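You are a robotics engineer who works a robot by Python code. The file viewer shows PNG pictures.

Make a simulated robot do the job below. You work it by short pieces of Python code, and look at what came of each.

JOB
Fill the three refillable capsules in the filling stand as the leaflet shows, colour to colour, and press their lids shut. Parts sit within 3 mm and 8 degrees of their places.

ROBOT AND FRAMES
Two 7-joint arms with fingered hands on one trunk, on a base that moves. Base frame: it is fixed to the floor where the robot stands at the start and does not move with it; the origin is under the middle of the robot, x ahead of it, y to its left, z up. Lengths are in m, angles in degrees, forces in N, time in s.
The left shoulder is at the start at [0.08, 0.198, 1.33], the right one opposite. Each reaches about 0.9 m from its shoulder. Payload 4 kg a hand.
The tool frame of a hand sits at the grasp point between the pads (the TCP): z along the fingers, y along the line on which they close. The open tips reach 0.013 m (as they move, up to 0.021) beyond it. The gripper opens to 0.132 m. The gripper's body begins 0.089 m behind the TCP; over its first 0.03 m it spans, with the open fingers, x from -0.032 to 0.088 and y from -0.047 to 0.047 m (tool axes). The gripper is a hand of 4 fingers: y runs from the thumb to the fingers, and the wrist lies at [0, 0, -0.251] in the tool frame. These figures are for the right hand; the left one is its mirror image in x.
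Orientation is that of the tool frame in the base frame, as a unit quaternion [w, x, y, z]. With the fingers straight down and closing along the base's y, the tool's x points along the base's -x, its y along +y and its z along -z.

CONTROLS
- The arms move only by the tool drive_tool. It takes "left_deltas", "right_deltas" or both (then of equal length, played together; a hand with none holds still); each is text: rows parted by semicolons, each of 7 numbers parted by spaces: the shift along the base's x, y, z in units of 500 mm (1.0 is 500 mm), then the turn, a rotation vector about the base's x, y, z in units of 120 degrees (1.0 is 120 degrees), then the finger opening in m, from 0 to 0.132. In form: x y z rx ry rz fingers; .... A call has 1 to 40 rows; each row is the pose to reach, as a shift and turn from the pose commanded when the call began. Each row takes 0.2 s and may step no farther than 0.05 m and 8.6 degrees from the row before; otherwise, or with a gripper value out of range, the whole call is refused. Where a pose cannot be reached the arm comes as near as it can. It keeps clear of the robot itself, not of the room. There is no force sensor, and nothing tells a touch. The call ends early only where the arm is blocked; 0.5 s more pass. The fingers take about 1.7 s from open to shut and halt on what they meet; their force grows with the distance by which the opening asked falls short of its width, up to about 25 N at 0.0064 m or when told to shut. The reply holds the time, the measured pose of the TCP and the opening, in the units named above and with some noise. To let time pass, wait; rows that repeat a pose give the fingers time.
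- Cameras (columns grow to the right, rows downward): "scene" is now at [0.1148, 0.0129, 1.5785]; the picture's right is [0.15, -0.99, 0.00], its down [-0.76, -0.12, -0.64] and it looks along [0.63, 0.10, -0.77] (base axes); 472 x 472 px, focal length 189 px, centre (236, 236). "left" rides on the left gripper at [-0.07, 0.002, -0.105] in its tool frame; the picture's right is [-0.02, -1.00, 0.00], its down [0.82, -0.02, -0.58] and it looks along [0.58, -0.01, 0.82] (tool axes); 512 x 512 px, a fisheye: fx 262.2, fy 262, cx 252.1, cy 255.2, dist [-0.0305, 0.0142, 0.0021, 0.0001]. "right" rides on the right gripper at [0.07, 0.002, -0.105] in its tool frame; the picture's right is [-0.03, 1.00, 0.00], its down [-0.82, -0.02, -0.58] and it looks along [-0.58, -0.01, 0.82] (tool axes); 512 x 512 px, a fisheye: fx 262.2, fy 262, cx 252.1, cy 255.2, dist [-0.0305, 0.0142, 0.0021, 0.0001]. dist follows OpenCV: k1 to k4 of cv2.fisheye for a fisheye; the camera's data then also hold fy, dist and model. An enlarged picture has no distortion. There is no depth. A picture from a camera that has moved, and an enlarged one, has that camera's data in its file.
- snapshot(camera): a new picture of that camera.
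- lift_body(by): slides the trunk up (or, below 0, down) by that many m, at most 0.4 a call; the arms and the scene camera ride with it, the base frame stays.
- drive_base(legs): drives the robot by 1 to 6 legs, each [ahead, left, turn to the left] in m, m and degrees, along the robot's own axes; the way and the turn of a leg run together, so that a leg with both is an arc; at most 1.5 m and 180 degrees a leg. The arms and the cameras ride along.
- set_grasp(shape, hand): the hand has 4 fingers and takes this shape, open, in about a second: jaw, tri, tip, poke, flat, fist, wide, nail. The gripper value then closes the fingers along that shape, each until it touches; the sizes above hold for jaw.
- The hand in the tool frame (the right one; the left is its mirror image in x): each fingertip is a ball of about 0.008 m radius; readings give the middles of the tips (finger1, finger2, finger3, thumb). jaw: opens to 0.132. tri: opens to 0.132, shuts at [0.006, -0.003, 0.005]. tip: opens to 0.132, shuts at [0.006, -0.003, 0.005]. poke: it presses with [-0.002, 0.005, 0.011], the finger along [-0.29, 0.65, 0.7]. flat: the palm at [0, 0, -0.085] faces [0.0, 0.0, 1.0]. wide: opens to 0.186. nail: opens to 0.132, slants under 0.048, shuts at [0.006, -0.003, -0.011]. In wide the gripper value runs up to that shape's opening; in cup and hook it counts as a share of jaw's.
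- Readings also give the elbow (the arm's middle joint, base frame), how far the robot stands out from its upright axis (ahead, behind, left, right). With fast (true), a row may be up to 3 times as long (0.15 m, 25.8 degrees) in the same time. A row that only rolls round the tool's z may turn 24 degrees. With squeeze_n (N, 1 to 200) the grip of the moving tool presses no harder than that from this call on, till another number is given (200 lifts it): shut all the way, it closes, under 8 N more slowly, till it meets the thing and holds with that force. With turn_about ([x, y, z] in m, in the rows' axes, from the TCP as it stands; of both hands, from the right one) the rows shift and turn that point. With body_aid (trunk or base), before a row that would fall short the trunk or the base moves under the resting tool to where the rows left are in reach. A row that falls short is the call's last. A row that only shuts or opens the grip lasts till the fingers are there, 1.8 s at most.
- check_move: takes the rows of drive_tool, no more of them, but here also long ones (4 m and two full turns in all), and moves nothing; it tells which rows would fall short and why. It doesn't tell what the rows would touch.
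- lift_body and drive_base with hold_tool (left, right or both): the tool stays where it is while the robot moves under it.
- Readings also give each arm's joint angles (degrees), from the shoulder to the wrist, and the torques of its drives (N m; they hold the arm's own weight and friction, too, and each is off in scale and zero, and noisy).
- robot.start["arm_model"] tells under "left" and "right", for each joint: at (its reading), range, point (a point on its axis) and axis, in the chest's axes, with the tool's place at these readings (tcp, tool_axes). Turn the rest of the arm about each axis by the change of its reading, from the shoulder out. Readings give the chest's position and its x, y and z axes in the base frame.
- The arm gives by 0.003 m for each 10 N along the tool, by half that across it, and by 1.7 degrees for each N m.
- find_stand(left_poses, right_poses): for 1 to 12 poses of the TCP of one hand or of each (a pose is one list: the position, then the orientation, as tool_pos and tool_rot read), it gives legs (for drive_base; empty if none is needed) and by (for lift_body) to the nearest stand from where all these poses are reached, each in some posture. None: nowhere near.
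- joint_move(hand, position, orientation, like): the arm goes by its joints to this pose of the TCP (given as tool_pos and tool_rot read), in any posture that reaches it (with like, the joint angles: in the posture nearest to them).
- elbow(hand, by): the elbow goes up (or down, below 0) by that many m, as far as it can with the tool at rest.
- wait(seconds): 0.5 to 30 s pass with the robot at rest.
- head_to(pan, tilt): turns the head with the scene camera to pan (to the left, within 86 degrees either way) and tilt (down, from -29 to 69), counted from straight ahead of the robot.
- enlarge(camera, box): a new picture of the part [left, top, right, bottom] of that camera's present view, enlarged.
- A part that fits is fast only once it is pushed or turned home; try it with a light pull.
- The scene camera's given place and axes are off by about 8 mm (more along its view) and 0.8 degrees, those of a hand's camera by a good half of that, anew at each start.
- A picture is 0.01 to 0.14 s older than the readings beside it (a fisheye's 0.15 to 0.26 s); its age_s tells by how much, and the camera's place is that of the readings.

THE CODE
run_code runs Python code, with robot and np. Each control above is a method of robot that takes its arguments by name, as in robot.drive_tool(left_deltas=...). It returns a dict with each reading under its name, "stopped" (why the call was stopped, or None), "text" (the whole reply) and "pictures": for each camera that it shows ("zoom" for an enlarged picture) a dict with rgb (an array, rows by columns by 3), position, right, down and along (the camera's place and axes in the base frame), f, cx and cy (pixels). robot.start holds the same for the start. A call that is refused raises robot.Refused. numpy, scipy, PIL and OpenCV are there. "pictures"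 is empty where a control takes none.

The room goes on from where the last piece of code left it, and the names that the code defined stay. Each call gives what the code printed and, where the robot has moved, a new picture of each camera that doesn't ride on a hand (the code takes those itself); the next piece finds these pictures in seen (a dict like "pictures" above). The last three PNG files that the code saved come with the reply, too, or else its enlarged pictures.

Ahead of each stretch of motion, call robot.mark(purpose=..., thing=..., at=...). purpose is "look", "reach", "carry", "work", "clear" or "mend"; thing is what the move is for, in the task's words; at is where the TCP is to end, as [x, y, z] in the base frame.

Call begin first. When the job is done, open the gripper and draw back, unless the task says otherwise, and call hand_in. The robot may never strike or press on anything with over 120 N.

Request:
begin()

```text
The code runs in /workdir/runs/start0.
time: 0.0
left_tool_pos: [0.488, 0.2446, 0.9864]
left_tool_rot: [0.0, 0.0, 1.0, 0.0]
left_width: 0.1317
left_shape: jaw
left_fingertips: [[-0.0182, 0.0734, 0.0055], [0.0181, 0.0744, 0.0051], [0.0173, -0.0741, 0.005], [-0.0185, -0.0736, 0.0047]]
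left_joint angles: [6.4, -19.9, 91.3, 41.7, 60.7, -148.7, 144.2]
left_joint torques: [-0.24, 8.73, 11.82, 6.49, -0.01, -0.03, -0.09]
left_elbow: [0.1913, 0.2112, 1.1546]
right_tool_pos: [0.3607, -0.1457, 0.987]
right_tool_rot: [-0.001, 0.0, 1.0, -0.001]
right_width: 0.132
right_shape: jaw
right_fingertips: [[0.0178, 0.0746, 0.005], [-0.0177, 0.0741, 0.0052], [-0.0187, -0.0733, 0.0051], [0.0176, -0.0734, 0.0051]]
right_joint angles: [-10.3, -55.1, 94.5, 78.7, 105.8, 163.9, 26.1]
right_joint torques: [-0.04, 5.09, 8.58, 4.35, -0.21, 0.01, 0.35]
right_elbow: [0.0799, -0.1979, 1.1258]
trunk travel left (down, up): [-0.739, 0.101]
robot x, y, heading: [-0.0017, -0.0003, -0.1]
stands out: [0.582, 0.275, 0.327, 0.284]
chest position: [0.0021, 0.0005, 1.3295]
chest axes: [[1.0, 0.0, -0.0014], [0.0, 1.0, -0.0002], [0.0014, 0.0002, 1.0]]
head pan, tilt: [8.7, 50.2]
at 0 s; pictures: scene
```

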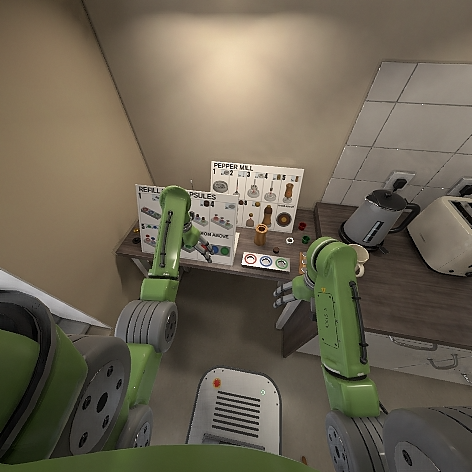

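```python
print(robot.start.keys())
r=robot.enlarge(camera="scene", box=[125,170,245,290])
r=robot.enlarge(camera="scene", box=[225,205,335,315])
r=robot.enlarge(camera="scene", box=[105,140,385,330])
print(robot.start['arm_model'])
```

```text
dict_keys(['stopped', 'text', 'time', 'left_tool_pos', 'left_tool_rot', 'left_width', 'left_shape', 'left_fingertips', 'left_joint angles', 'left_joint torques', 'left_elbow', 'right_tool_pos', 'right_tool_rot', 'right_width', 'right_shape', 'right_fingertips', 'right_joint angles', 'right_joint torques', 'right_elbow', 'trunk travel left (down, up)', 'robot x, y, heading', 'stands out', 'chest position', 'chest axes', 'head pan, tilt', 'pictures', 'arm_model'])
{'left': {'at': [6.43, -19.87, 91.25, 41.67, 60.68, -148.66, 144.24], 'range': [[-107.0, 107.0], [-66.0, 124.0], [-26.0, 95.0], [2.0, 147.0], [-164.0, 164.0], [-164.0, 164.0], [-172.0, 172.0]], 'point': [[0.078, 0.1973, 0.1003], [0.0781, 0.1973, 0.0003], [0.0216, 0.1909, -0.1577], [0.1912, 0.21, -0.177], [0.2945, 0.2217, -0.1717], [0.4841, 0.243, -0.0902], [0.4843, 0.2431, -0.1602]], 'axis': [[-0.0014, -0.0002, 1.0], [0.1119, -0.9937, 0.0], [0.1119, -0.9937, 0.0], [0.1119, -0.9937, 0.0], [-0.9138, -0.1029, -0.3929], [-0.7043, -0.5061, 0.4978], [-0.0027, -0.0009, 1.0]], 'slides': [False, False, False, False, False, False, False], 'tcp': [0.4848, 0.2433, -0.3416], 'tool_axes': [[-1.0, 0.0005, -0.0027], [0.0005, 1.0, 0.0009], [0.0027, 0.0009, -1.0]]}, 'right': {'at': [-10.3, -55.13, 94.51, 78.69, 105.81, 163.87, 26.12], 'range': [[-107.0, 107.0], [-66.0, 124.0], [-26.0, 95.0], [2.0, 147.0], [-164.0, 164.0], [-164.0, 164.0], [-172.0, 172.0]], 'point': [[0.078, -0.1978, 0.1003], [0.0781, -0.1978, 0.0002], [-0.0573, -0.2224, -0.096], [0.0751, -0.1983, -0.2028], [0.1765, -0.1799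, -0.1885], [0.3565, -0.1472, -0.0906], [0.3566, -0.1471, -0.1606]], 'axis': [[0.0014, 0.0002, -1.0], [0.1789, -0.9839, 0.0001], [0.1789, -0.9839, 0.0001], [0.1789, -0.9839, 0.0001], [0.8675, 0.1577, 0.4718], [0.7784, 0.3813, -0.4987], [0.0019, 0.0001, -1.0]], 'slides': [False, False, False, False, False, False, False], 'tcp': [0.357, -0.1471, -0.3419], 'tool_axes': [[-1.0, 0.0, -0.0019], [0.0, 1.0, 0.0001], [0.0019, 0.0001, -1.0]]}}
at 0 s; pictures: 002_zoom.png, 003_zoom.png, 004_zoom.png
```

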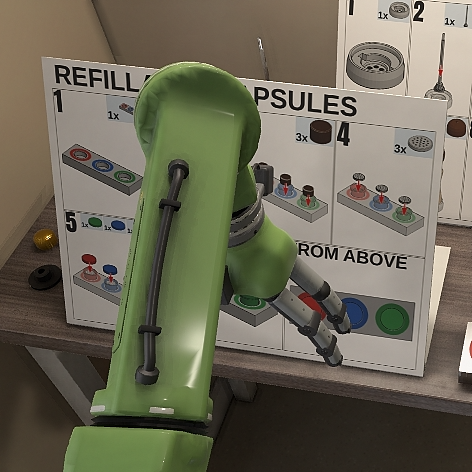

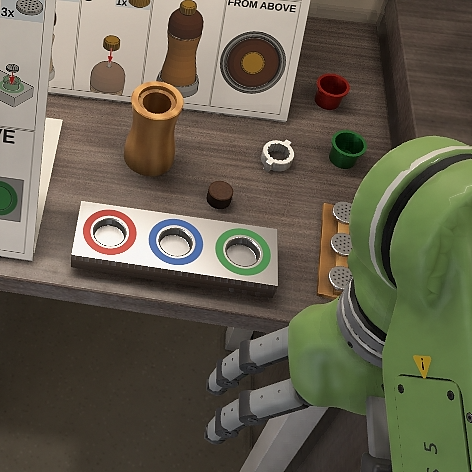

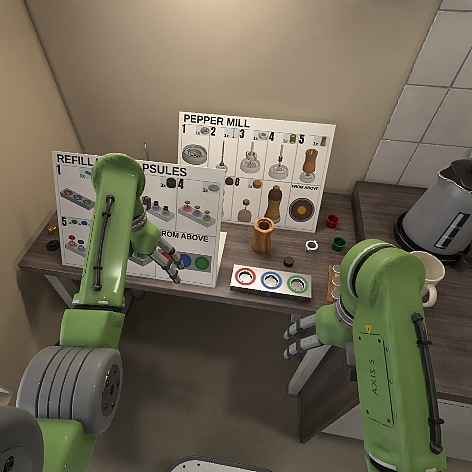

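```python
from PIL import Image
def save(p,name,scale=1):
    im=Image.fromarray(np.asarray(p['rgb']).astype(np.uint8))
    if scale!=1: im=im.resize((int(im.width*scale),int(im.height*scale)),Image.LANCZOS)
    im.save(name)
def info(p):
    print({k:(np.round(v,4).tolist() if isinstance(v,(list,np.ndarray,tuple)) else v) for k,v in p.items() if k!='rgb'})
L=robot.snapshot(camera="left")['pictures']['left']
R=robot.snapshot(camera="right")['pictures']['right']
S=robot.snapshot(camera="scene")['pictures']['scene']
info(L);info(R);info(S)
save(L,'L.png',2);save(R,'R.png',2);save(S,'S.png',2)
```

```text
{'position': [0.5558, 0.2459, 1.092], 'right': [0.0246, -0.9997, -0.0006], 'down': [-0.8166, -0.0205, 0.5768], 'along': [-0.5767, -0.0137, -0.8169], 'f': 262.2, 'cx': 252.1, 'cy': 255.2, 'fy': 262.0, 'dist': [-0.0305, 0.0142, 0.0021, 0.0001], 'model': 'fisheye', 'age_s': 0.161}
{'position': [0.2917, -0.145, 1.0897], 'right': [0.0232, 0.9998, -0.0011], 'down': [0.817, -0.0184, 0.5764], 'along': [0.5762, -0.0143, -0.8172], 'f': 262.2, 'cx': 252.1, 'cy': 255.2, 'fy': 262.0, 'dist': [-0.0305, 0.0142, 0.0021, 0.0001], 'model': 'fisheye', 'age_s': 0.181}
{'position': [0.1148, 0.0129, 1.5785], 'right': [0.1513, -0.9885, 0.0], 'down': [-0.7601, -0.1163, -0.6393], 'along': [0.6319, 0.0968, -0.769], 'f': 188.6, 'cx': 236.0, 'cy': 236.0, 'age_s': 0.039}
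at 0 s; pictures: L.png, R.png, S.png
```

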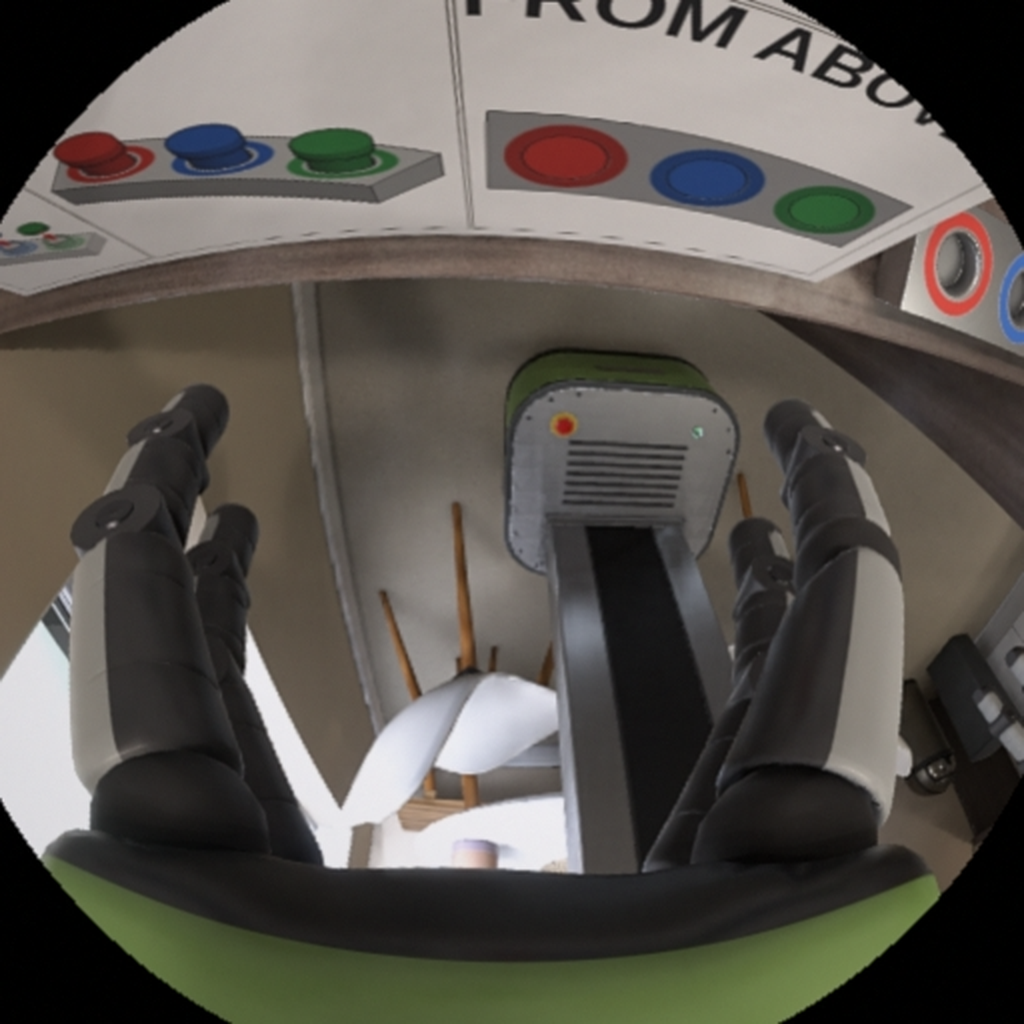

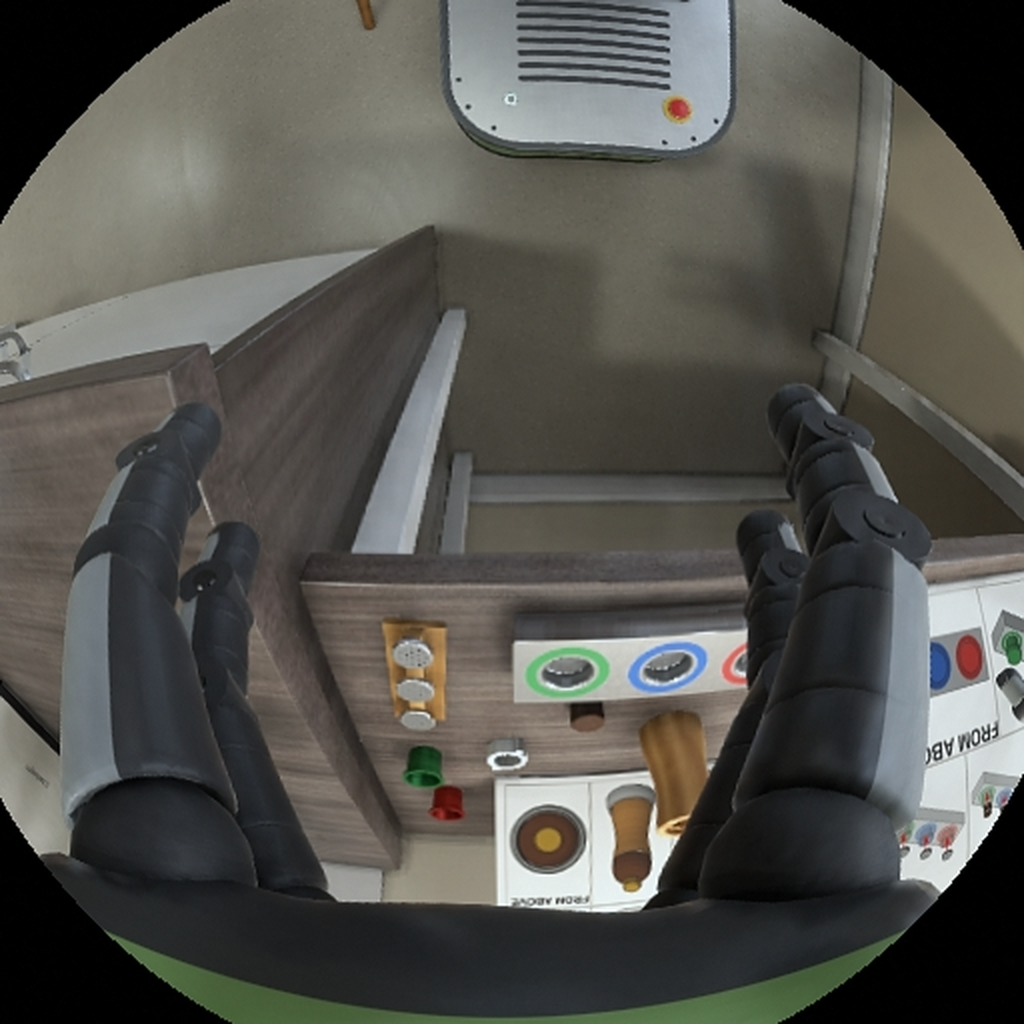

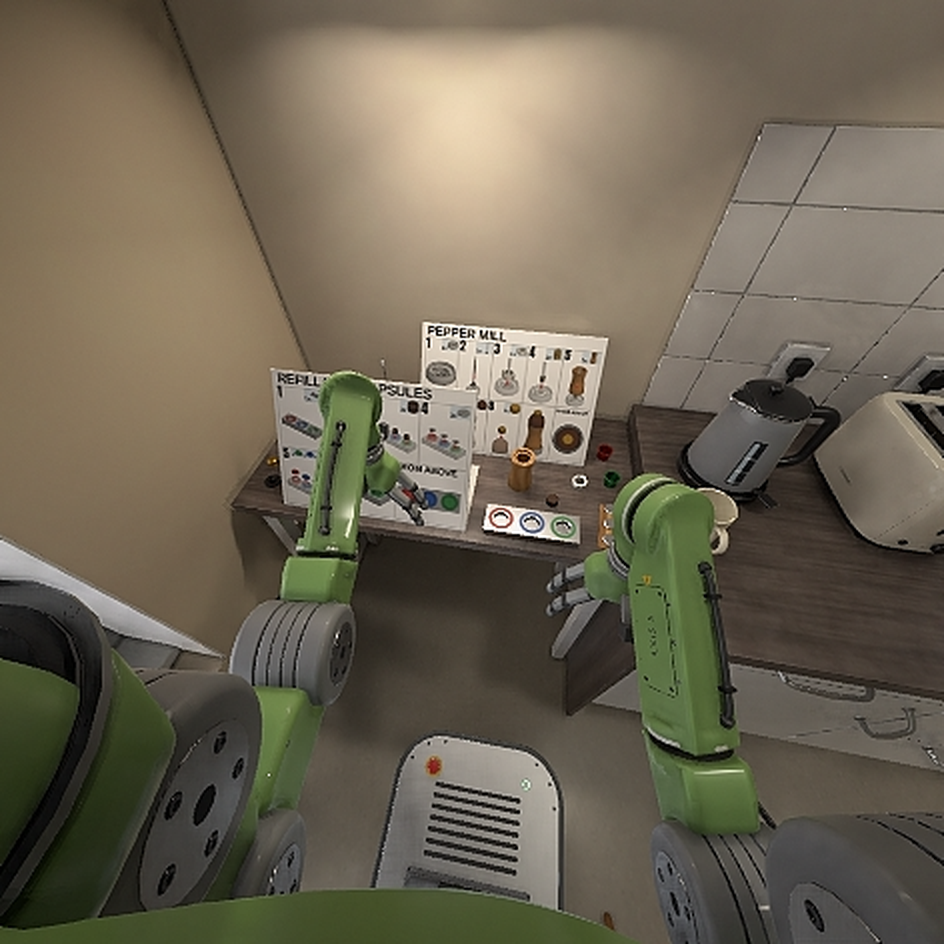

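```python
r=robot.enlarge(camera="right", box=[170,290,370,440]); z=r['pictures']['zoom']; info(z); save(z,'a.png',2)
r=robot.enlarge(camera="scene", box=[105,165,185,265]); z=r['pictures']['zoom']; info(z); save(z,'b.png',2)
r=robot.enlarge(camera="scene", box=[165,165,245,275]); z=r['pictures']['zoom']; info(z); save(z,'c.png',2)
```

```text
{'position': [0.2917, -0.145, 1.0897], 'right': [0.0232, 0.9998, -0.0011], 'down': [0.817, -0.0184, 0.5764], 'along': [0.5762, -0.0143, -0.8172], 'f': 505.6, 'cx': 203.5, 'cy': -19.8, 'age_s': 0.181}
{'position': [0.1148, 0.0129, 1.5785], 'right': [0.1513, -0.9885, 0.0], 'down': [-0.7601, -0.1163, -0.6393], 'along': [0.6319, 0.0968, -0.769], 'f': 890.0, 'cx': 665.5, 'cy': 335.1, 'age_s': 0.039}
{'position': [0.1148, 0.0129, 1.5785], 'right': [0.1513, -0.9885, 0.0], 'down': [-0.7601, -0.1163, -0.6393], 'along': [0.6319, 0.0968, -0.769], 'f': 809.1, 'cx': 369.0, 'cy': 304.7, 'age_s': 0.039}
at 0 s; pictures: a.png, b.png, c.png
```

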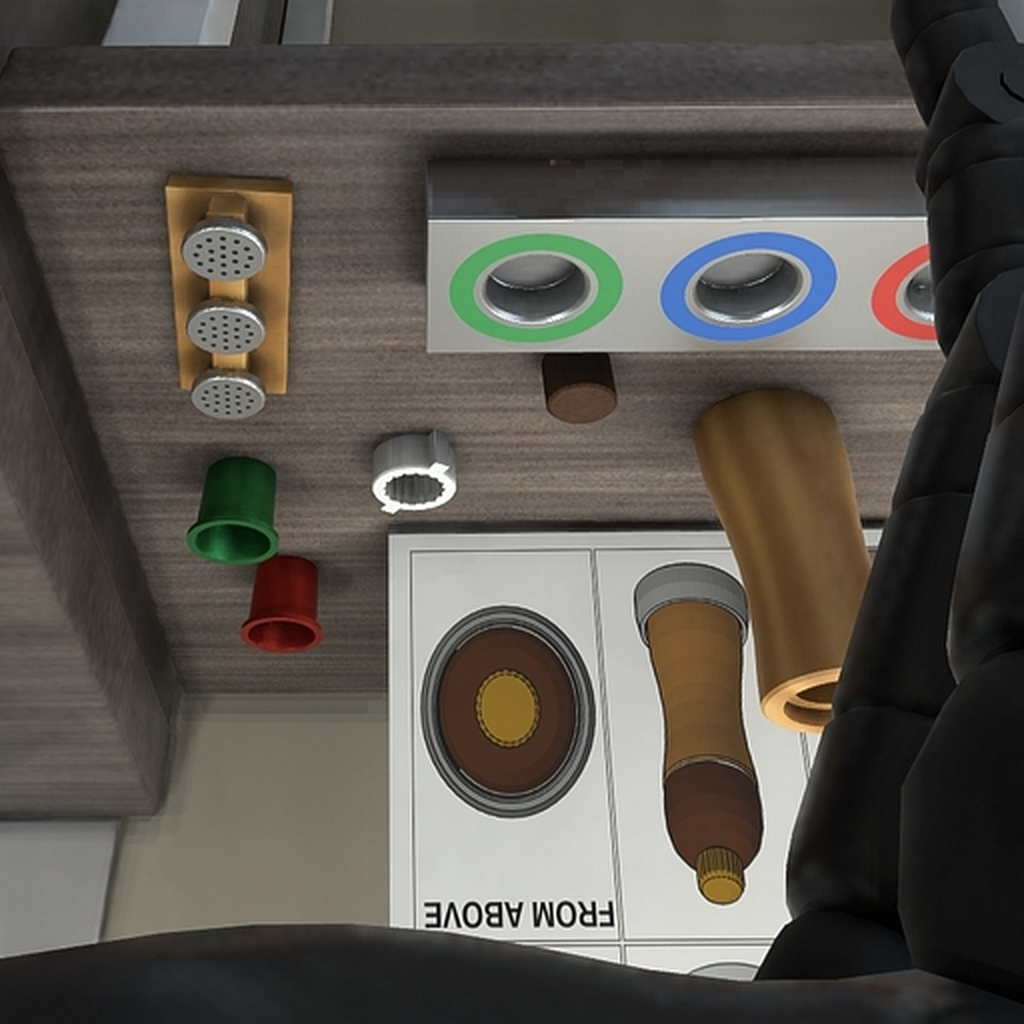

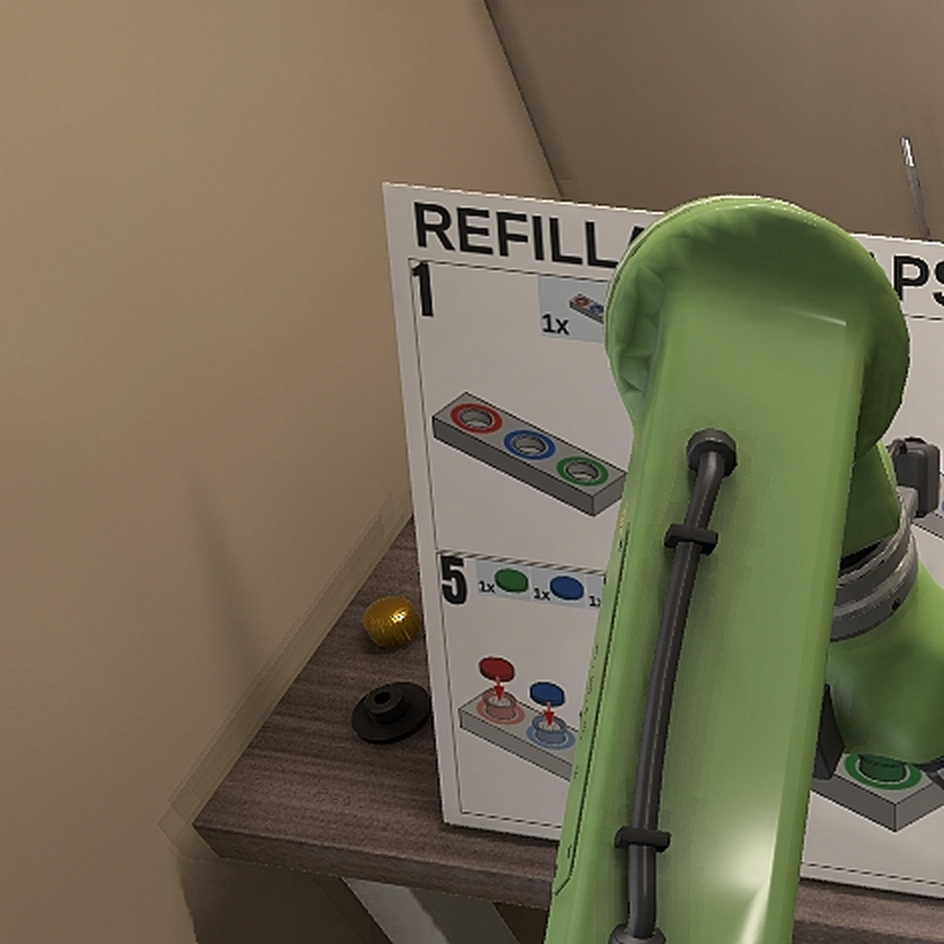

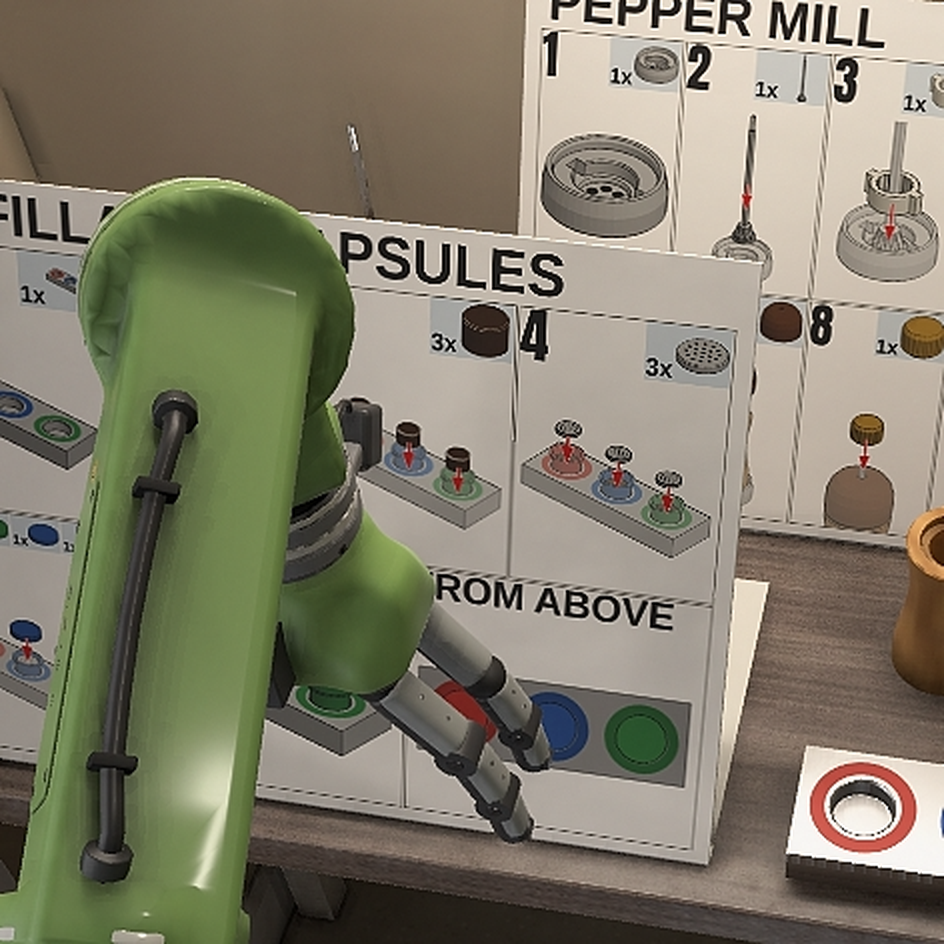

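```python
import cv2
from scipy.spatial.transform import Rotation as Rot
def ray(p,u,v):
    x=(u-p['cx'])/p['f']; y=(v-p['cy'])/p.get('fy',p['f'])
    if p.get('model')=='fisheye':
        rd=np.hypot(x,y); th=rd; k=p['dist']
        for _ in range(20):
            th=rd/(1+k[0]*th**2+k[1]*th**4+k[2]*th**6+k[3]*th**8)
        s=np.sin(th)/max(rd,1e-9); d=np.array([x*s,y*s,np.cos(th)])
    else: d=np.array([x,y,1.0])
    M=np.array([p['right'],p['down'],p['along']]).T
    d=M@d
    return np.array(p['position'],float), d/np.linalg.norm(d)
def proj(p,X):
    M=np.array([p['right'],p['down'],p['along']])
    c=M@(np.array(X,float)-np.array(p['position']))
    if p.get('model')=='fisheye':
        r=np.hypot(c[0],c[1]); th=np.arctan2(r,c[2]); k=p['dist']
        rd=th*(1+k[0]*th**2+k[1]*th**4+k[2]*th**6+k[3]*th**8)
        return np.array([p['cx']+p['f']*rd*c[0]/r,p['cy']+p['fy']*rd*c[1]/r])
    return np.array([p['cx']+p['f']*c[0]/c[2],p['cy']+p['f']*c[1]/c[2]])
def onz(p,u,v,z):
    o,d=ray(p,u,v); return o+d*(z-o[2])/d[2]
def tri(*obs):
    A=np.zeros((3,3));b=np.zeros(3);rs=[]
    for p,u,v in obs:
        o,d=ray(p,u,v); P=np.eye(3)-np.outer(d,d);A+=P;b+=P@o;rs.append((o,P))
    X=np.linalg.solve(A,b)
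    return X,[float(np.linalg.norm(P@(X-o))) for o,P in rs]
np.set_printoptions(precision=4,suppress=True)
zr=robot.enlarge(camera="right", box=[170,290,370,440])['pictures']['zoom']
zs=robot.enlarge(camera="scene", box=[235,210,315,290])['pictures']['zoom']
save(zs,'a.png',2)
zr0,zs0=zr,zs
info(zs)
```

```text
{'position': [0.1148, 0.0129, 1.5785], 'right': [0.1513, -0.9885, 0.0], 'down': [-0.7601, -0.1163, -0.6393], 'along': [0.6319, 0.0968, -0.769], 'f': 1112.5, 'cx': 5.9, 'cy': 153.4, 'age_s': 0.039}
at 0 s; pictures: a.png
```

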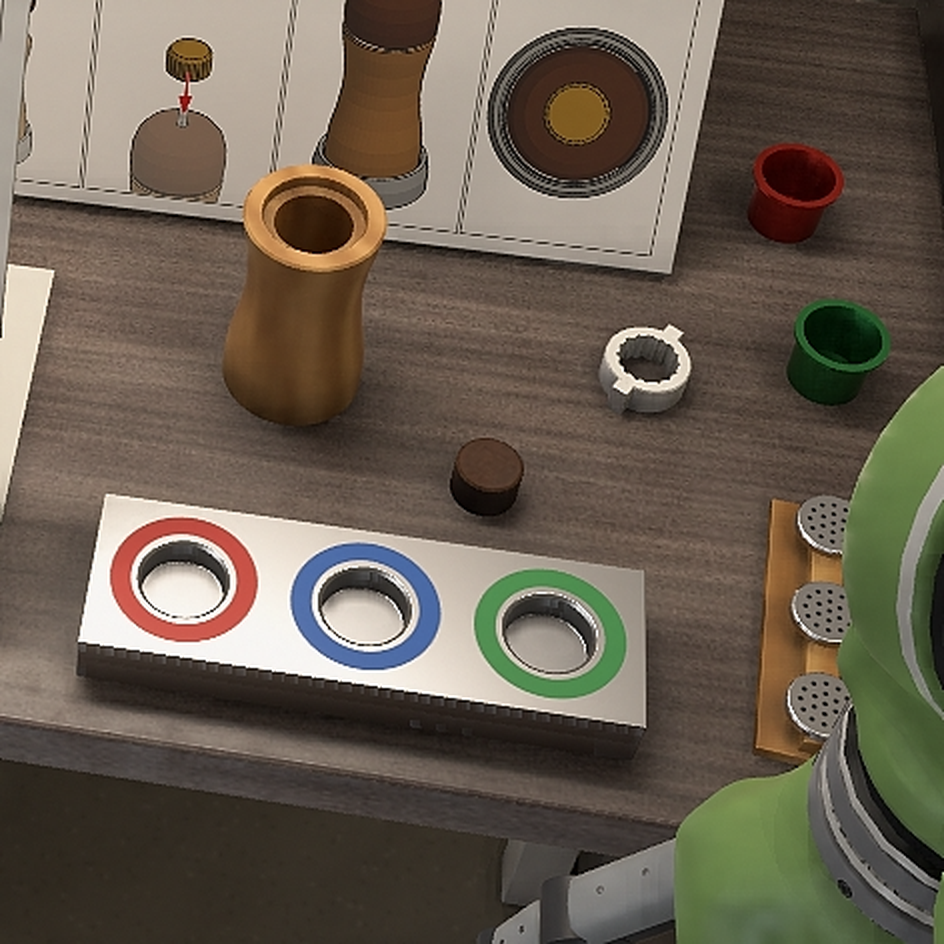

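```python
pts={'green ring':((550,633),(536,287)),'blue ring':((365,606),(749,286)),'green cup top':((841,344),(233,541)),'red cup top':((798,178),(282,633)),
'puck top':((488,464),(581,402)),'stand FR top':((646,724),(428,219)),'stand BR top':((644,570),(427,351)),'stand FR bot':((634,756),(428,162)),
'sieve near':((820,705),(224,252)),'sieve mid':((825,611),(226,329)),'sieve far':((830,523),(228,397)),'pepper leaflet corner':((670,273),(389,533)),'rack corner FL':((755,748),(293,190))}
for k,(a,b) in pts.items():
    X,e=tri((zs0,a[0]/2,a[1]/2),(zr0,b[0]/2,b[1]/2)); print(k,X,np.round(e,4))
```

```text
green ring [ 0.5569 -0.1125  0.8922] [0.0015 0.0015]
blue ring [ 0.5575 -0.0467  0.8928] [0.0016 0.0016]
green cup top [ 0.7047 -0.2245  0.8973] [0.0015 0.0015]
red cup top [ 0.7956 -0.2146  0.8946] [0.002 0.002]
puck top [ 0.6357 -0.0911  0.8828] [0.0012 0.0012]
stand FR top [ 0.5258 -0.1457  0.8911] [0.0014 0.0014]
stand BR top [ 0.5897 -0.1467  0.8918] [0.0013 0.0013]
stand FR bot [ 0.5243 -0.1456  0.8702] [0.0018 0.0018]
sieve near [ 0.5482 -0.2093  0.8832] [0.0006 0.0006]
sieve mid [ 0.5883 -0.214   0.883 ] [0.0008 0.0008]
sieve far [ 0.6276 -0.2184  0.8836] [0.0011 0.0011]
pepper leaflet corner [ 0.7546 -0.1657  0.8717] [0.0019 0.0019]
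rack corner FL [ 0.534  -0.1881  0.8714] [0.0014 0.0014]
at 0 s; pictures: none, as the robot has not moved
```

```python
zb=robot.enlarge(camera="scene", box=[105,165,185,265])['pictures']['zoom']
zc=robot.enlarge(camera="scene", box=[165,165,245,275])['pictures']['zoom']
print('leaf BR',tri((zc,710/2,862/2),(L,815/2,282/2)))
print('leaf BR on z',onz(zc,355,431,0.866))
print('leaf BL on z',onz(zb,443/2,825/2,0.866))
print('foot back right',onz(zc,770/2,582/2,0.866))
print('table FL',onz(zb,195/2,828/2,0.865))
for nm,p,uv in [('TR',zc,(763/2,262/2)),('TL',zb,(385/2,183/2))]:
    for z in [1.05,1.08,1.1,1.12,1.15]:
        print(nm,onz(p,*uv,z))
print('gold',onz(zb,195,311,0.875),'black',onz(zb,195,357,0.87))
print('counter corner',onz(S,316,203,0.91), onz(R,103,172,0.91))
print('pepper leaflet BR', onz(S,292,233,0.865))
for z in [1.05,1.08,1.1,1.12,1.15]:
    print('pepper TR',onz(S,304.5,168,z),onz(S,211,161,z))
z1=robot.enlarge(camera="right", box=[0,150,200,430])['pictures']['zoom']; save(z1,'a.png',2)
z2=robot.enlarge(camera="right", box=[400,260,512,460])['pictures']['zoom']; save(z2,'b.png',2)
z3=robot.enlarge(camera="scene", box=[290,180,420,310])['pictures']['zoom']; save(z3,'c.png',2)
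```

```text
leaf BR (array([0.5342, 0.093 , 0.862 ]), [0.0018885501576213933, 0.0018885501576213542])
leaf BR on z [0.5336 0.0914 0.866 ]
leaf BL on z [0.5385 0.5139 0.866 ]
foot back right [0.7235 0.0873 0.866 ]
table FL [0.5192 0.6328 0.865 ]
TR [0.7819 0.102  1.05  ]
TR [0.744  0.0969 1.08  ]
TR [0.7188 0.0936 1.1   ]
TR [0.6935 0.0902 1.12  ]
TR [0.6557 0.0851 1.15  ]
TL [0.7906 0.5947 1.05  ]
TL [0.7522 0.5617 1.08  ]
TL [0.7266 0.5397 1.1   ]
TL [0.7011 0.5177 1.12  ]
TL [0.6627 0.4847 1.15  ]
gold [0.6506 0.5955 0.875 ] black [0.5962 0.5695 0.87  ]
counter corner [ 0.9582 -0.2945  0.91  ] [ 0.3356 -0.2636  0.91  ]
pepper leaflet BR [ 0.7626 -0.1703  0.865 ]
pepper TR [ 1.0579 -0.2033  1.05  ] [1.0533 0.2943 1.05  ]
pepper TR [ 1.0043 -0.191   1.08  ] [1.     0.2783 1.08  ]
pepper TR [ 0.9686 -0.1828  1.1   ] [0.9645 0.2677 1.1   ]
pepper TR [ 0.933  -0.1747  1.12  ] [0.929 0.257 1.12 ]
pepper TR [ 0.8794 -0.1624  1.15  ] [0.8757 0.241  1.15  ]
at 0 s; pictures: a.png, b.png, c.png
```

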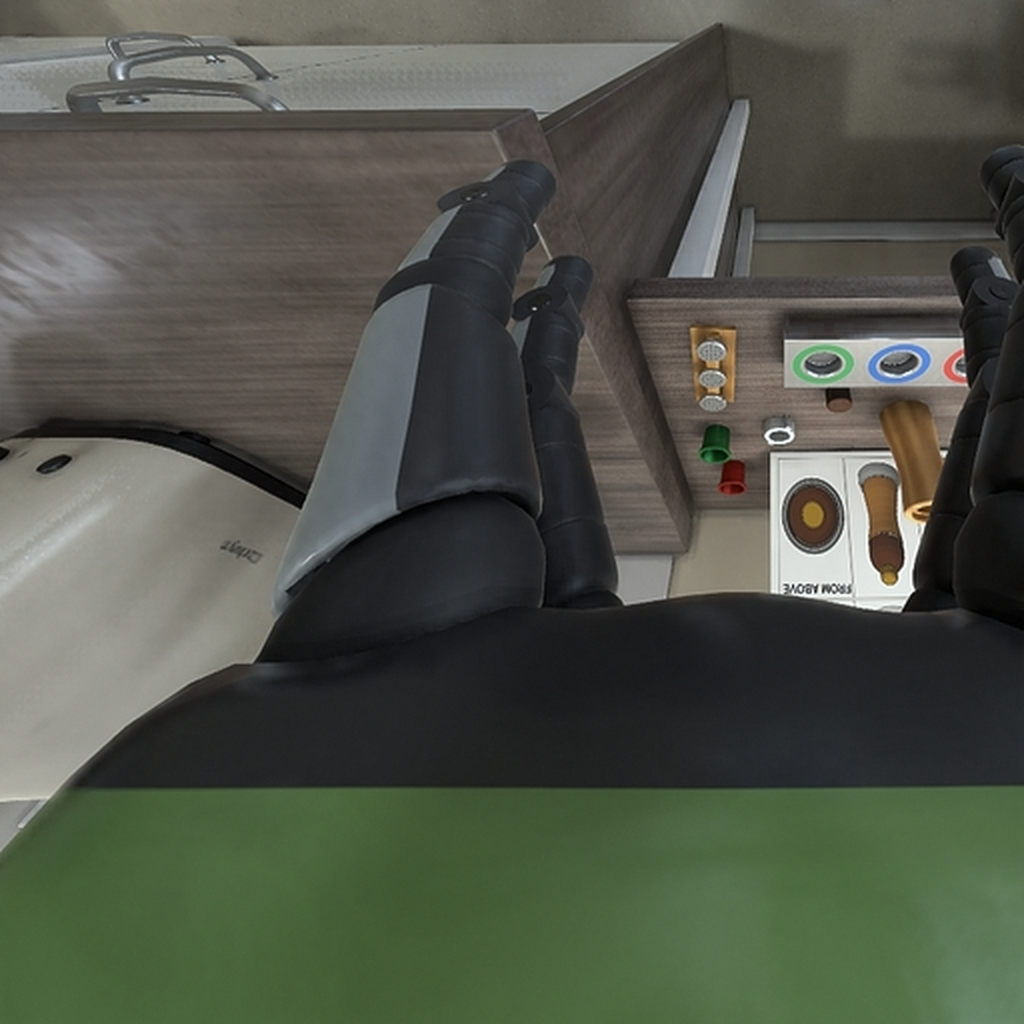

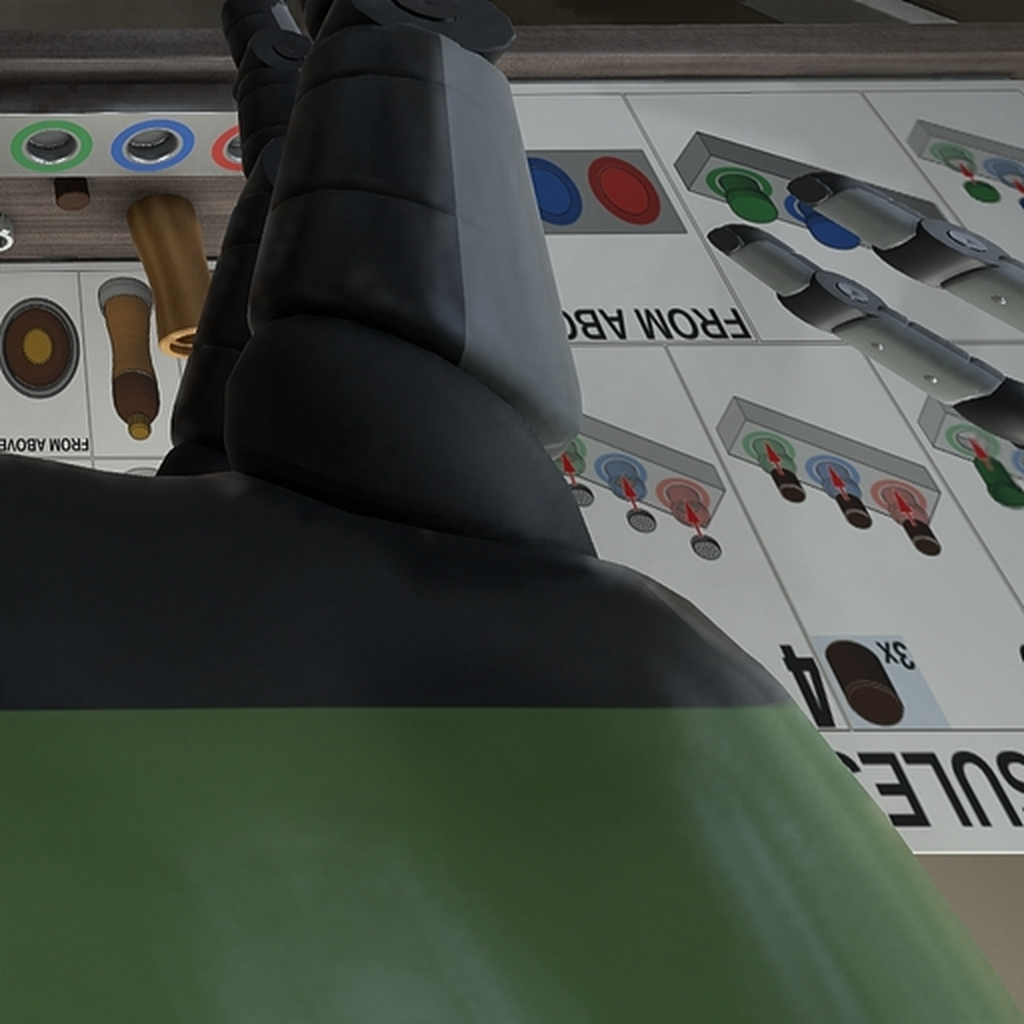

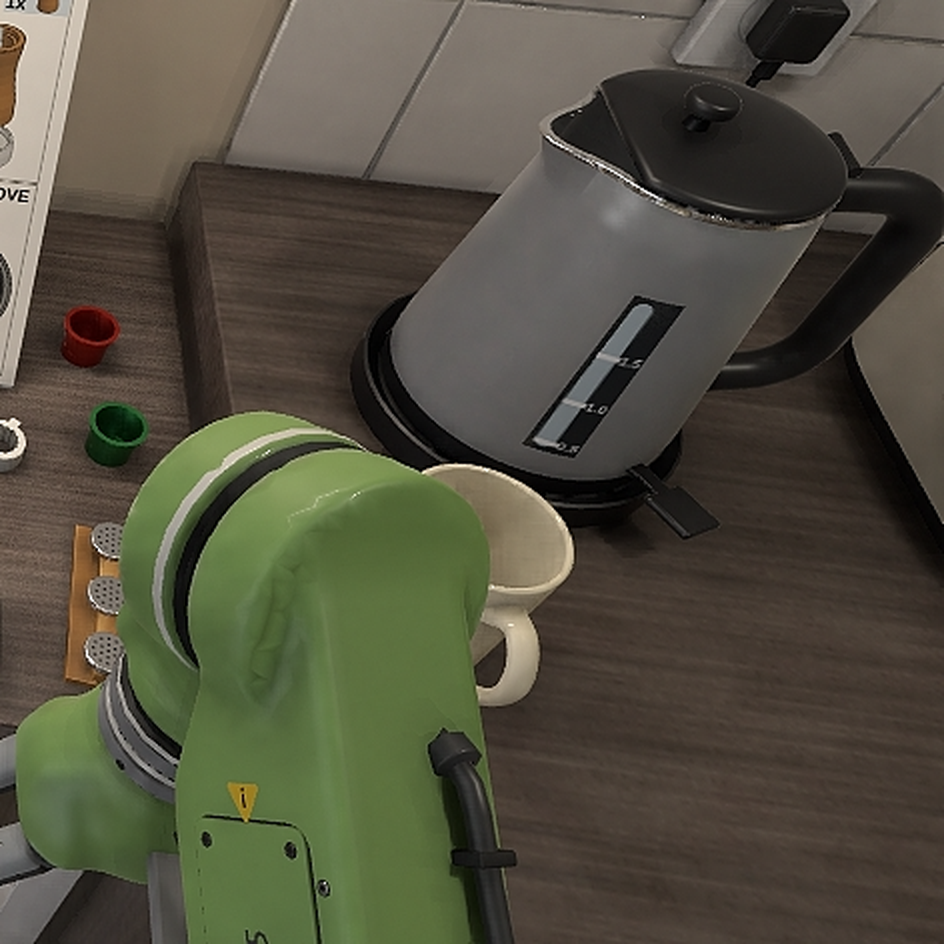

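```python
print('estop',tri((S,216.5,382.5),(R,339,54),(L,282,212.5)))
print('led',tri((S,263,392.5),(R,255,49.5),(L,349,216)))
print('cabinet corner',onz(R,217,113,0),onz(S,283,357,0))
print('leg',onz(R,227,155,0),onz(S,277,329,0))
zt=tri((S,216.5,382.5),(R,339,54),(L,282,212.5))[0][2]
for uv in [(222,0),(222,40),(240,68),(290,78),(340,74),(365,50),(368,0)]:
    print(uv,onz(R,*uv,zt-0.01))
print('counter top corner', tri((R,85,187),(S,316,318)))
print(robot.find_stand(right_poses=[[0.796,-0.215,0.885,0,0,1,0],[0.557,0.02,0.9,0,0,1,0],[0.548,-0.21,0.88,0,0,1,0]])['text'])
print(robot.find_stand(left_poses=[[0.8,0.4,0.885,0,0,1,0],[0.557,-0.11,0.9,0,0,1,0]])['text'])
```

```text
estop (array([0.1391, 0.1281, 0.234 ]), [0.00316599207703361, 0.006634029795832646, 0.003720464065786614])
led (array([ 0.1379, -0.1345,  0.2301]), [0.0010170749799433367, 0.0036286468471776086, 0.0034601810665290415])
cabinet corner [ 0.3581 -0.2886  0.    ] [ 0.3584 -0.2872  0.    ]
leg [ 0.5432 -0.2573  0.    ] [ 0.537  -0.2425  0.    ]
(222, 0) [-0.0536 -0.2298  0.224 ]
(222, 40) [ 0.0943 -0.2334  0.224 ]
(240, 68) [ 0.1959 -0.181   0.224 ]
(290, 78) [ 0.23   -0.0266  0.224 ]
(340, 74) [0.2012 0.1365 0.224 ]
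(365, 50) [0.0999 0.2228 0.224 ]
(368, 0) [-0.0957  0.2365  0.224 ]
counter top corner (array([ 0.302 , -0.1764,  1.0486]), [0.00201620984166391, 0.0020162098416639258])
legs: [[0.225, 0.0, 0.0]]
by: 0.0
legs: [[0.225, 0.0, 0.0], [0.0, 0.0, -15.0]]
by: -0.1
at 0 s; pictures: scene
```

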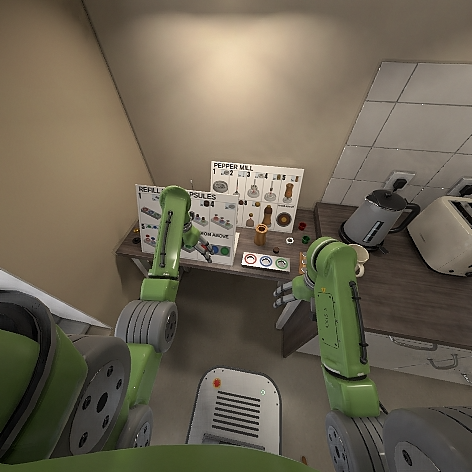

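```python
def q2R(q): return Rot.from_quat([q[1],q[2],q[3],q[0]])
def R2q(R):
    q=R.as_quat(); return [float(q[3]),float(q[0]),float(q[1]),float(q[2])]
DOWN=q2R([0,0,1,0])
def ori(yaw=0,pitch=0,roll=0):
    # pitch>0: fingers lean toward +x (before yaw)
    return Rot.from_euler('z',yaw,degrees=True)*Rot.from_euler('y',-pitch,degrees=True)*Rot.from_euler('x',roll,degrees=True)*DOWN
last=robot.start
cmd={h:[np.array(last[h+'_tool_pos']),DOWN,0.132] for h in('left','right')}
from scipy.spatial.transform import Slerp
def plan(hand,wps,vmax=0.04,wmax=7.5,blend=0.03,ease=True,vend=None):
    """wps: list of (pos,R or None,width or None). returns list of (pos,R,w)"""
    P=[cmd[hand][0]];Rs=[cmd[hand][1]];W=[cmd[hand][2]]
    for w in wps:
        P.append(np.array(w[0],float));Rs.append(w[1] if len(w)>1 and w[1] is not None else Rs[-1]);W.append(w[2] if len(w)>2 and w[2] is not None else W[-1])
    T=[0]
    for i in range(1,len(P)):
        T.append(T[-1]+max(np.linalg.norm(P[i]-P[i-1])/vmax,np.degrees((Rs[i]*Rs[i-1].inv()).magnitude())/wmax,abs(W[i]-W[i-1])/0.016,1e-3))
    T=np.array(T);P=np.array(P)
    sl=Slerp(T,Rot.concatenate(Rs))
    def pos(t):
        for i in range(1,len(P)-1):
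            la=np.linalg.norm(P[i]-P[i-1]);lb=np.linalg.norm(P[i+1]-P[i])
            if la<1e-6 or lb<1e-6: continue
            b=min(blend,la/2,lb/2); ta=T[i]-(T[i]-T[i-1])*b/la; tb=T[i]+(T[i+1]-T[i])*b/lb
            if ta<t<tb and b>0:
                s=(t-ta)/(tb-ta); A=P[i]+(P[i-1]-P[i])*b/la;B=P[i]+(P[i+1]-P[i])*b/lb
                return (1-s)**2*A+2*s*(1-s)*P[i]+s*s*B
        return np.array([np.interp(t,T,P[:,k]) for k in range(3)])
    tot=T[-1]
    n=int(np.ceil(tot))
    if ease and n>=2:
        wts=np.array([0.5]+[1.0]*max(n-1,1)+[0.5]) 
        if n>=4: wts=np.array([0.5]+[1.0]*(n-1)+[0.6,0.25])
    else: wts=np.ones(max(n,1))
    ts=np.minimum(np.cumsum(wts)/wts.sum()*tot,tot)
    return [(pos(t),sl(t),float(np.interp(t,T,W))) for t in ts]
def rows(hand,tr):
    p0,R0,_=cmd[hand]
    return '; '.join(' '.join('%.5f'%v for v in list((p-p0)/0.5)+list(np.degrees((R*R0.inv()).as_rotvec())/120)+[min(max(w,0),0.132)]) for p,R,w in tr)
def chk(hand,tr):
    r=robot.check_move(**{hand+'_deltas':rows(hand,tr)}); print(r['text']); return r
def show(r,hand):
    print('t',r['time'],'stopped',r['stopped'])
    print(hand,'pos',r[hand+'_tool_pos'],'cmd',cmd[hand][0],'rot err',np.degrees((q2R(r[hand+'_tool_rot'])*cmd[hand][1].inv()).as_rotvec()).round(2),'w',r[hand+'_width'])
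    print(' joints',r[hand+'_joint angles'],'elbow',r[hand+'_elbow'],'tq',r[hand+'_joint torques'])
    print(' tips',r[hand+'_fingertips'])
def run(hand,tr,**kw):
    global last
    r=robot.drive_tool(**{hand+'_deltas':rows(hand,tr)},**kw); last=r
    cmd[hand]=[np.array(tr[-1][0]),tr[-1][1],tr[-1][2]]
    show(r,hand)
    if r['stopped']: print(r['text'])
    return r
tr=plan('left',[((0.48,0.27,1.13),ori(0,5)),((0.52,0.36,1.20),ori(0,15))])
print(len(tr));chk('left',tr)
```

```text
9
left hand would fall short: row 2, 3, 4, 5, 6, 7, 8, 9 (row 2: joint 3, 6 at its end (1 is at the shoulder); short by 0.005 m and 0.0 degrees; the last pose is in reach with the trunk moved by 0.1 m; with body_aid the robot looks for a place from which the rows are in reach)
left fingertips at the last pose, as now bent (base frame): [[0.537, 0.433, 1.201], [0.502, 0.433, 1.191], [0.502, 0.285, 1.191], [0.537, 0.285, 1.201]]
at 0 s; pictures: scene
```

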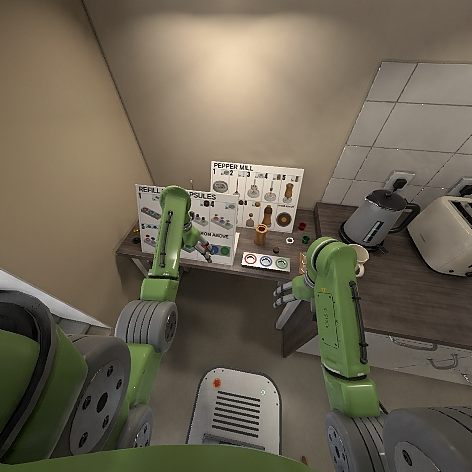

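```python
from scipy.optimize import least_squares
AM=robot.start['arm_model']
def rod(a,t):
    K=np.array([[0,-a[2],a[1]],[a[2],0,-a[0]],[-a[1],a[0],0]]);return np.eye(3)+np.sin(t)*K+(1-np.cos(t))*K@K
def fk(hand,q,chest=(0,0,1.33),head=0):
    m=AM[hand];R=np.eye(3);t=np.zeros(3);pts=[]
    for i in range(7):
        a=np.array(m['axis'][i]);a=a/np.linalg.norm(a);p=np.array(m['point'][i])
        pts.append(R@p+t)
        Ri=rod(a,np.radians(q[i]-m['at'][i]))
        t=t+R@(p-Ri@p);R=R@Ri
    H=rod([0,0,1],np.radians(head));c=np.array(chest)
    return H@(R@np.array(m['tcp'])+t)+c, H@R@np.array(m['tool_axes']).T, np.array(pts)@H.T+c
def ik(hand,p,R,q0,chest=(0,0,1.33),head=0,margin=2):
    rg=np.array(AM[hand]['range']);lo=rg[:,0]+margin;hi=rg[:,1]-margin
    q0=np.clip(np.array(q0,float),lo+1e-3,hi-1e-3);Rm=R.as_matrix()
    def f(q):
        pp,RR,_=fk(hand,q,chest,head)
        return np.r_[(pp-p)*1000,np.degrees(Rot.from_matrix(RR@Rm.T).as_rotvec())*3,(q-q0)*0.005]
    s=least_squares(f,q0,bounds=(lo,hi),max_nfev=60)
    return s.x,np.linalg.norm(s.fun[:3]),np.linalg.norm(s.fun[3:6])/3
qL=last['left_joint angles'];qR=last['right_joint angles']
print(fk('left',qL))
for ch in [1.33,1.43]:
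  for pit in [0,15,30,45]:
    for p in [(0.52,0.36,1.17),(0.52,0.36,1.2)]:
        q,e1,e2=ik('left',np.array(p),ori(0,pit),qL,(0,0,ch))
        print(ch,pit,p,q.round(0),round(e1,1),round(e2,1))
```

```text
(array([0.4848, 0.2431, 0.9887]), array([[-1.    ,  0.0022,  0.0033],
       [ 0.0022,  1.    ,  0.0012],
       [-0.0032,  0.0012, -1.    ]]), array([[0.078 , 0.1973, 1.4303],
       [0.0781, 0.1973, 1.3303],
       [0.0215, 0.1909, 1.1723],
       [0.1911, 0.2099, 1.1531],
       [0.2944, 0.2216, 1.1585],
       [0.484 , 0.2428, 1.2401],
       [0.4842, 0.2429, 1.1701]]))
1.33 0 (0.52, 0.36, 1.17) [  20.   24.   93.    4.   72. -162.  142.] 27.7 3.1
1.33 0 (0.52, 0.36, 1.2) [  20.   27.   93.    4.   72. -162.  142.] 36.9 6.1
1.33 15 (0.52, 0.36, 1.17) [  24.   -0.   93.   43.   80. -162.  143.] 13.6 4.1
1.33 15 (0.52, 0.36, 1.2) [  24.    3.   93.   43.   81. -162.  144.] 23.2 7.0
1.33 30 (0.52, 0.36, 1.17) [  27.  -13.   93.   60.   75. -149.  132.] 0.0 0.0
1.33 30 (0.52, 0.36, 1.2) [  27.   -7.   93.   58.   85. -160.  143.] 0.0 0.0
1.33 45 (0.52, 0.36, 1.17) [  32.  -25.   86.   81.   66. -126.  115.] 0.0 0.0
1.33 45 (0.52, 0.36, 1.2) [  32.  -22.   91.   76.   70. -131.  119.] 0.0 0.0
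1.43 0 (0.52, 0.36, 1.17) [  20.    6.   89.   21.   70. -159.  140.] 0.0 0.0
1.43 0 (0.52, 0.36, 1.2) [  20.   11.   93.   14.   72. -162.  142.] 2.7 0.0
1.43 15 (0.52, 0.36, 1.17) [  23.  -11.   88.   48.   65. -146.  128.] 0.0 0.0
1.43 15 (0.52, 0.36, 1.2) [  23.   -8.   93.   43.   69. -150.  132.] 0.0 0.0
1.43 30 (0.52, 0.36, 1.17) [  27.  -23.   83.   70.   59. -128.  114.] 0.0 0.0
1.43 30 (0.52, 0.36, 1.2) [  27.  -21.   87.   67.   63. -133.  119.] 0.0 0.0
1.43 45 (0.52, 0.36, 1.17) [  32.  -33.   74.   87.   56. -107.  100.] 0.0 0.0
1.43 45 (0.52, 0.36, 1.2) [  32.  -30.   77.   86.   59. -113.  104.] 0.0 0.0
at 0 s; pictures: none, as the robot has not moved
```

```python
tr=plan('left',[((0.50,0.29,1.09),ori(0,22)),((0.54,0.37,1.18),ori(0,32))])
r=robot.check_move(left_deltas=rows('left',tr)); print(r['text'])
if 'short' not in r['text']:
    robot.mark(purpose="look",thing="capsule parts behind the leaflet",at=[0.54,0.37,1.18])
    r=run('left',tr)
    L1=robot.snapshot(camera="left")['pictures']['left'];save(L1,'a.png',2)
    z=robot.enlarge(camera="scene", box=[120,165,250,285])['pictures']['zoom']; save(z,'b.png',2)
```

```text
every row is in reach
left fingertips at the last pose, as now bent (base frame): [[0.556, 0.443, 1.186], [0.526, 0.443, 1.167], [0.526, 0.295, 1.167], [0.556, 0.295, 1.186]]
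t 2.8 stopped None
left pos [0.539, 0.368, 1.1805] cmd [0.54 0.37 1.18] rot err [ 0.19 -0.05  0.17] w 0.1317
 joints [27.5, -6.6, 89.5, 59.9, 75.6, -148.3, 132.5] elbow [0.2134, 0.2688, 1.1769] tq [-0.46, 9.18, 10.91, 5.1, 0.2, 0.29, -0.08]
 tips [[-0.0182, 0.0734, 0.0055], [0.0181, 0.0744, 0.0051], [0.0173, -0.0741, 0.005], [-0.0185, -0.0736, 0.0047]]
at 3 s; pictures: scene, a.png, b.png
```

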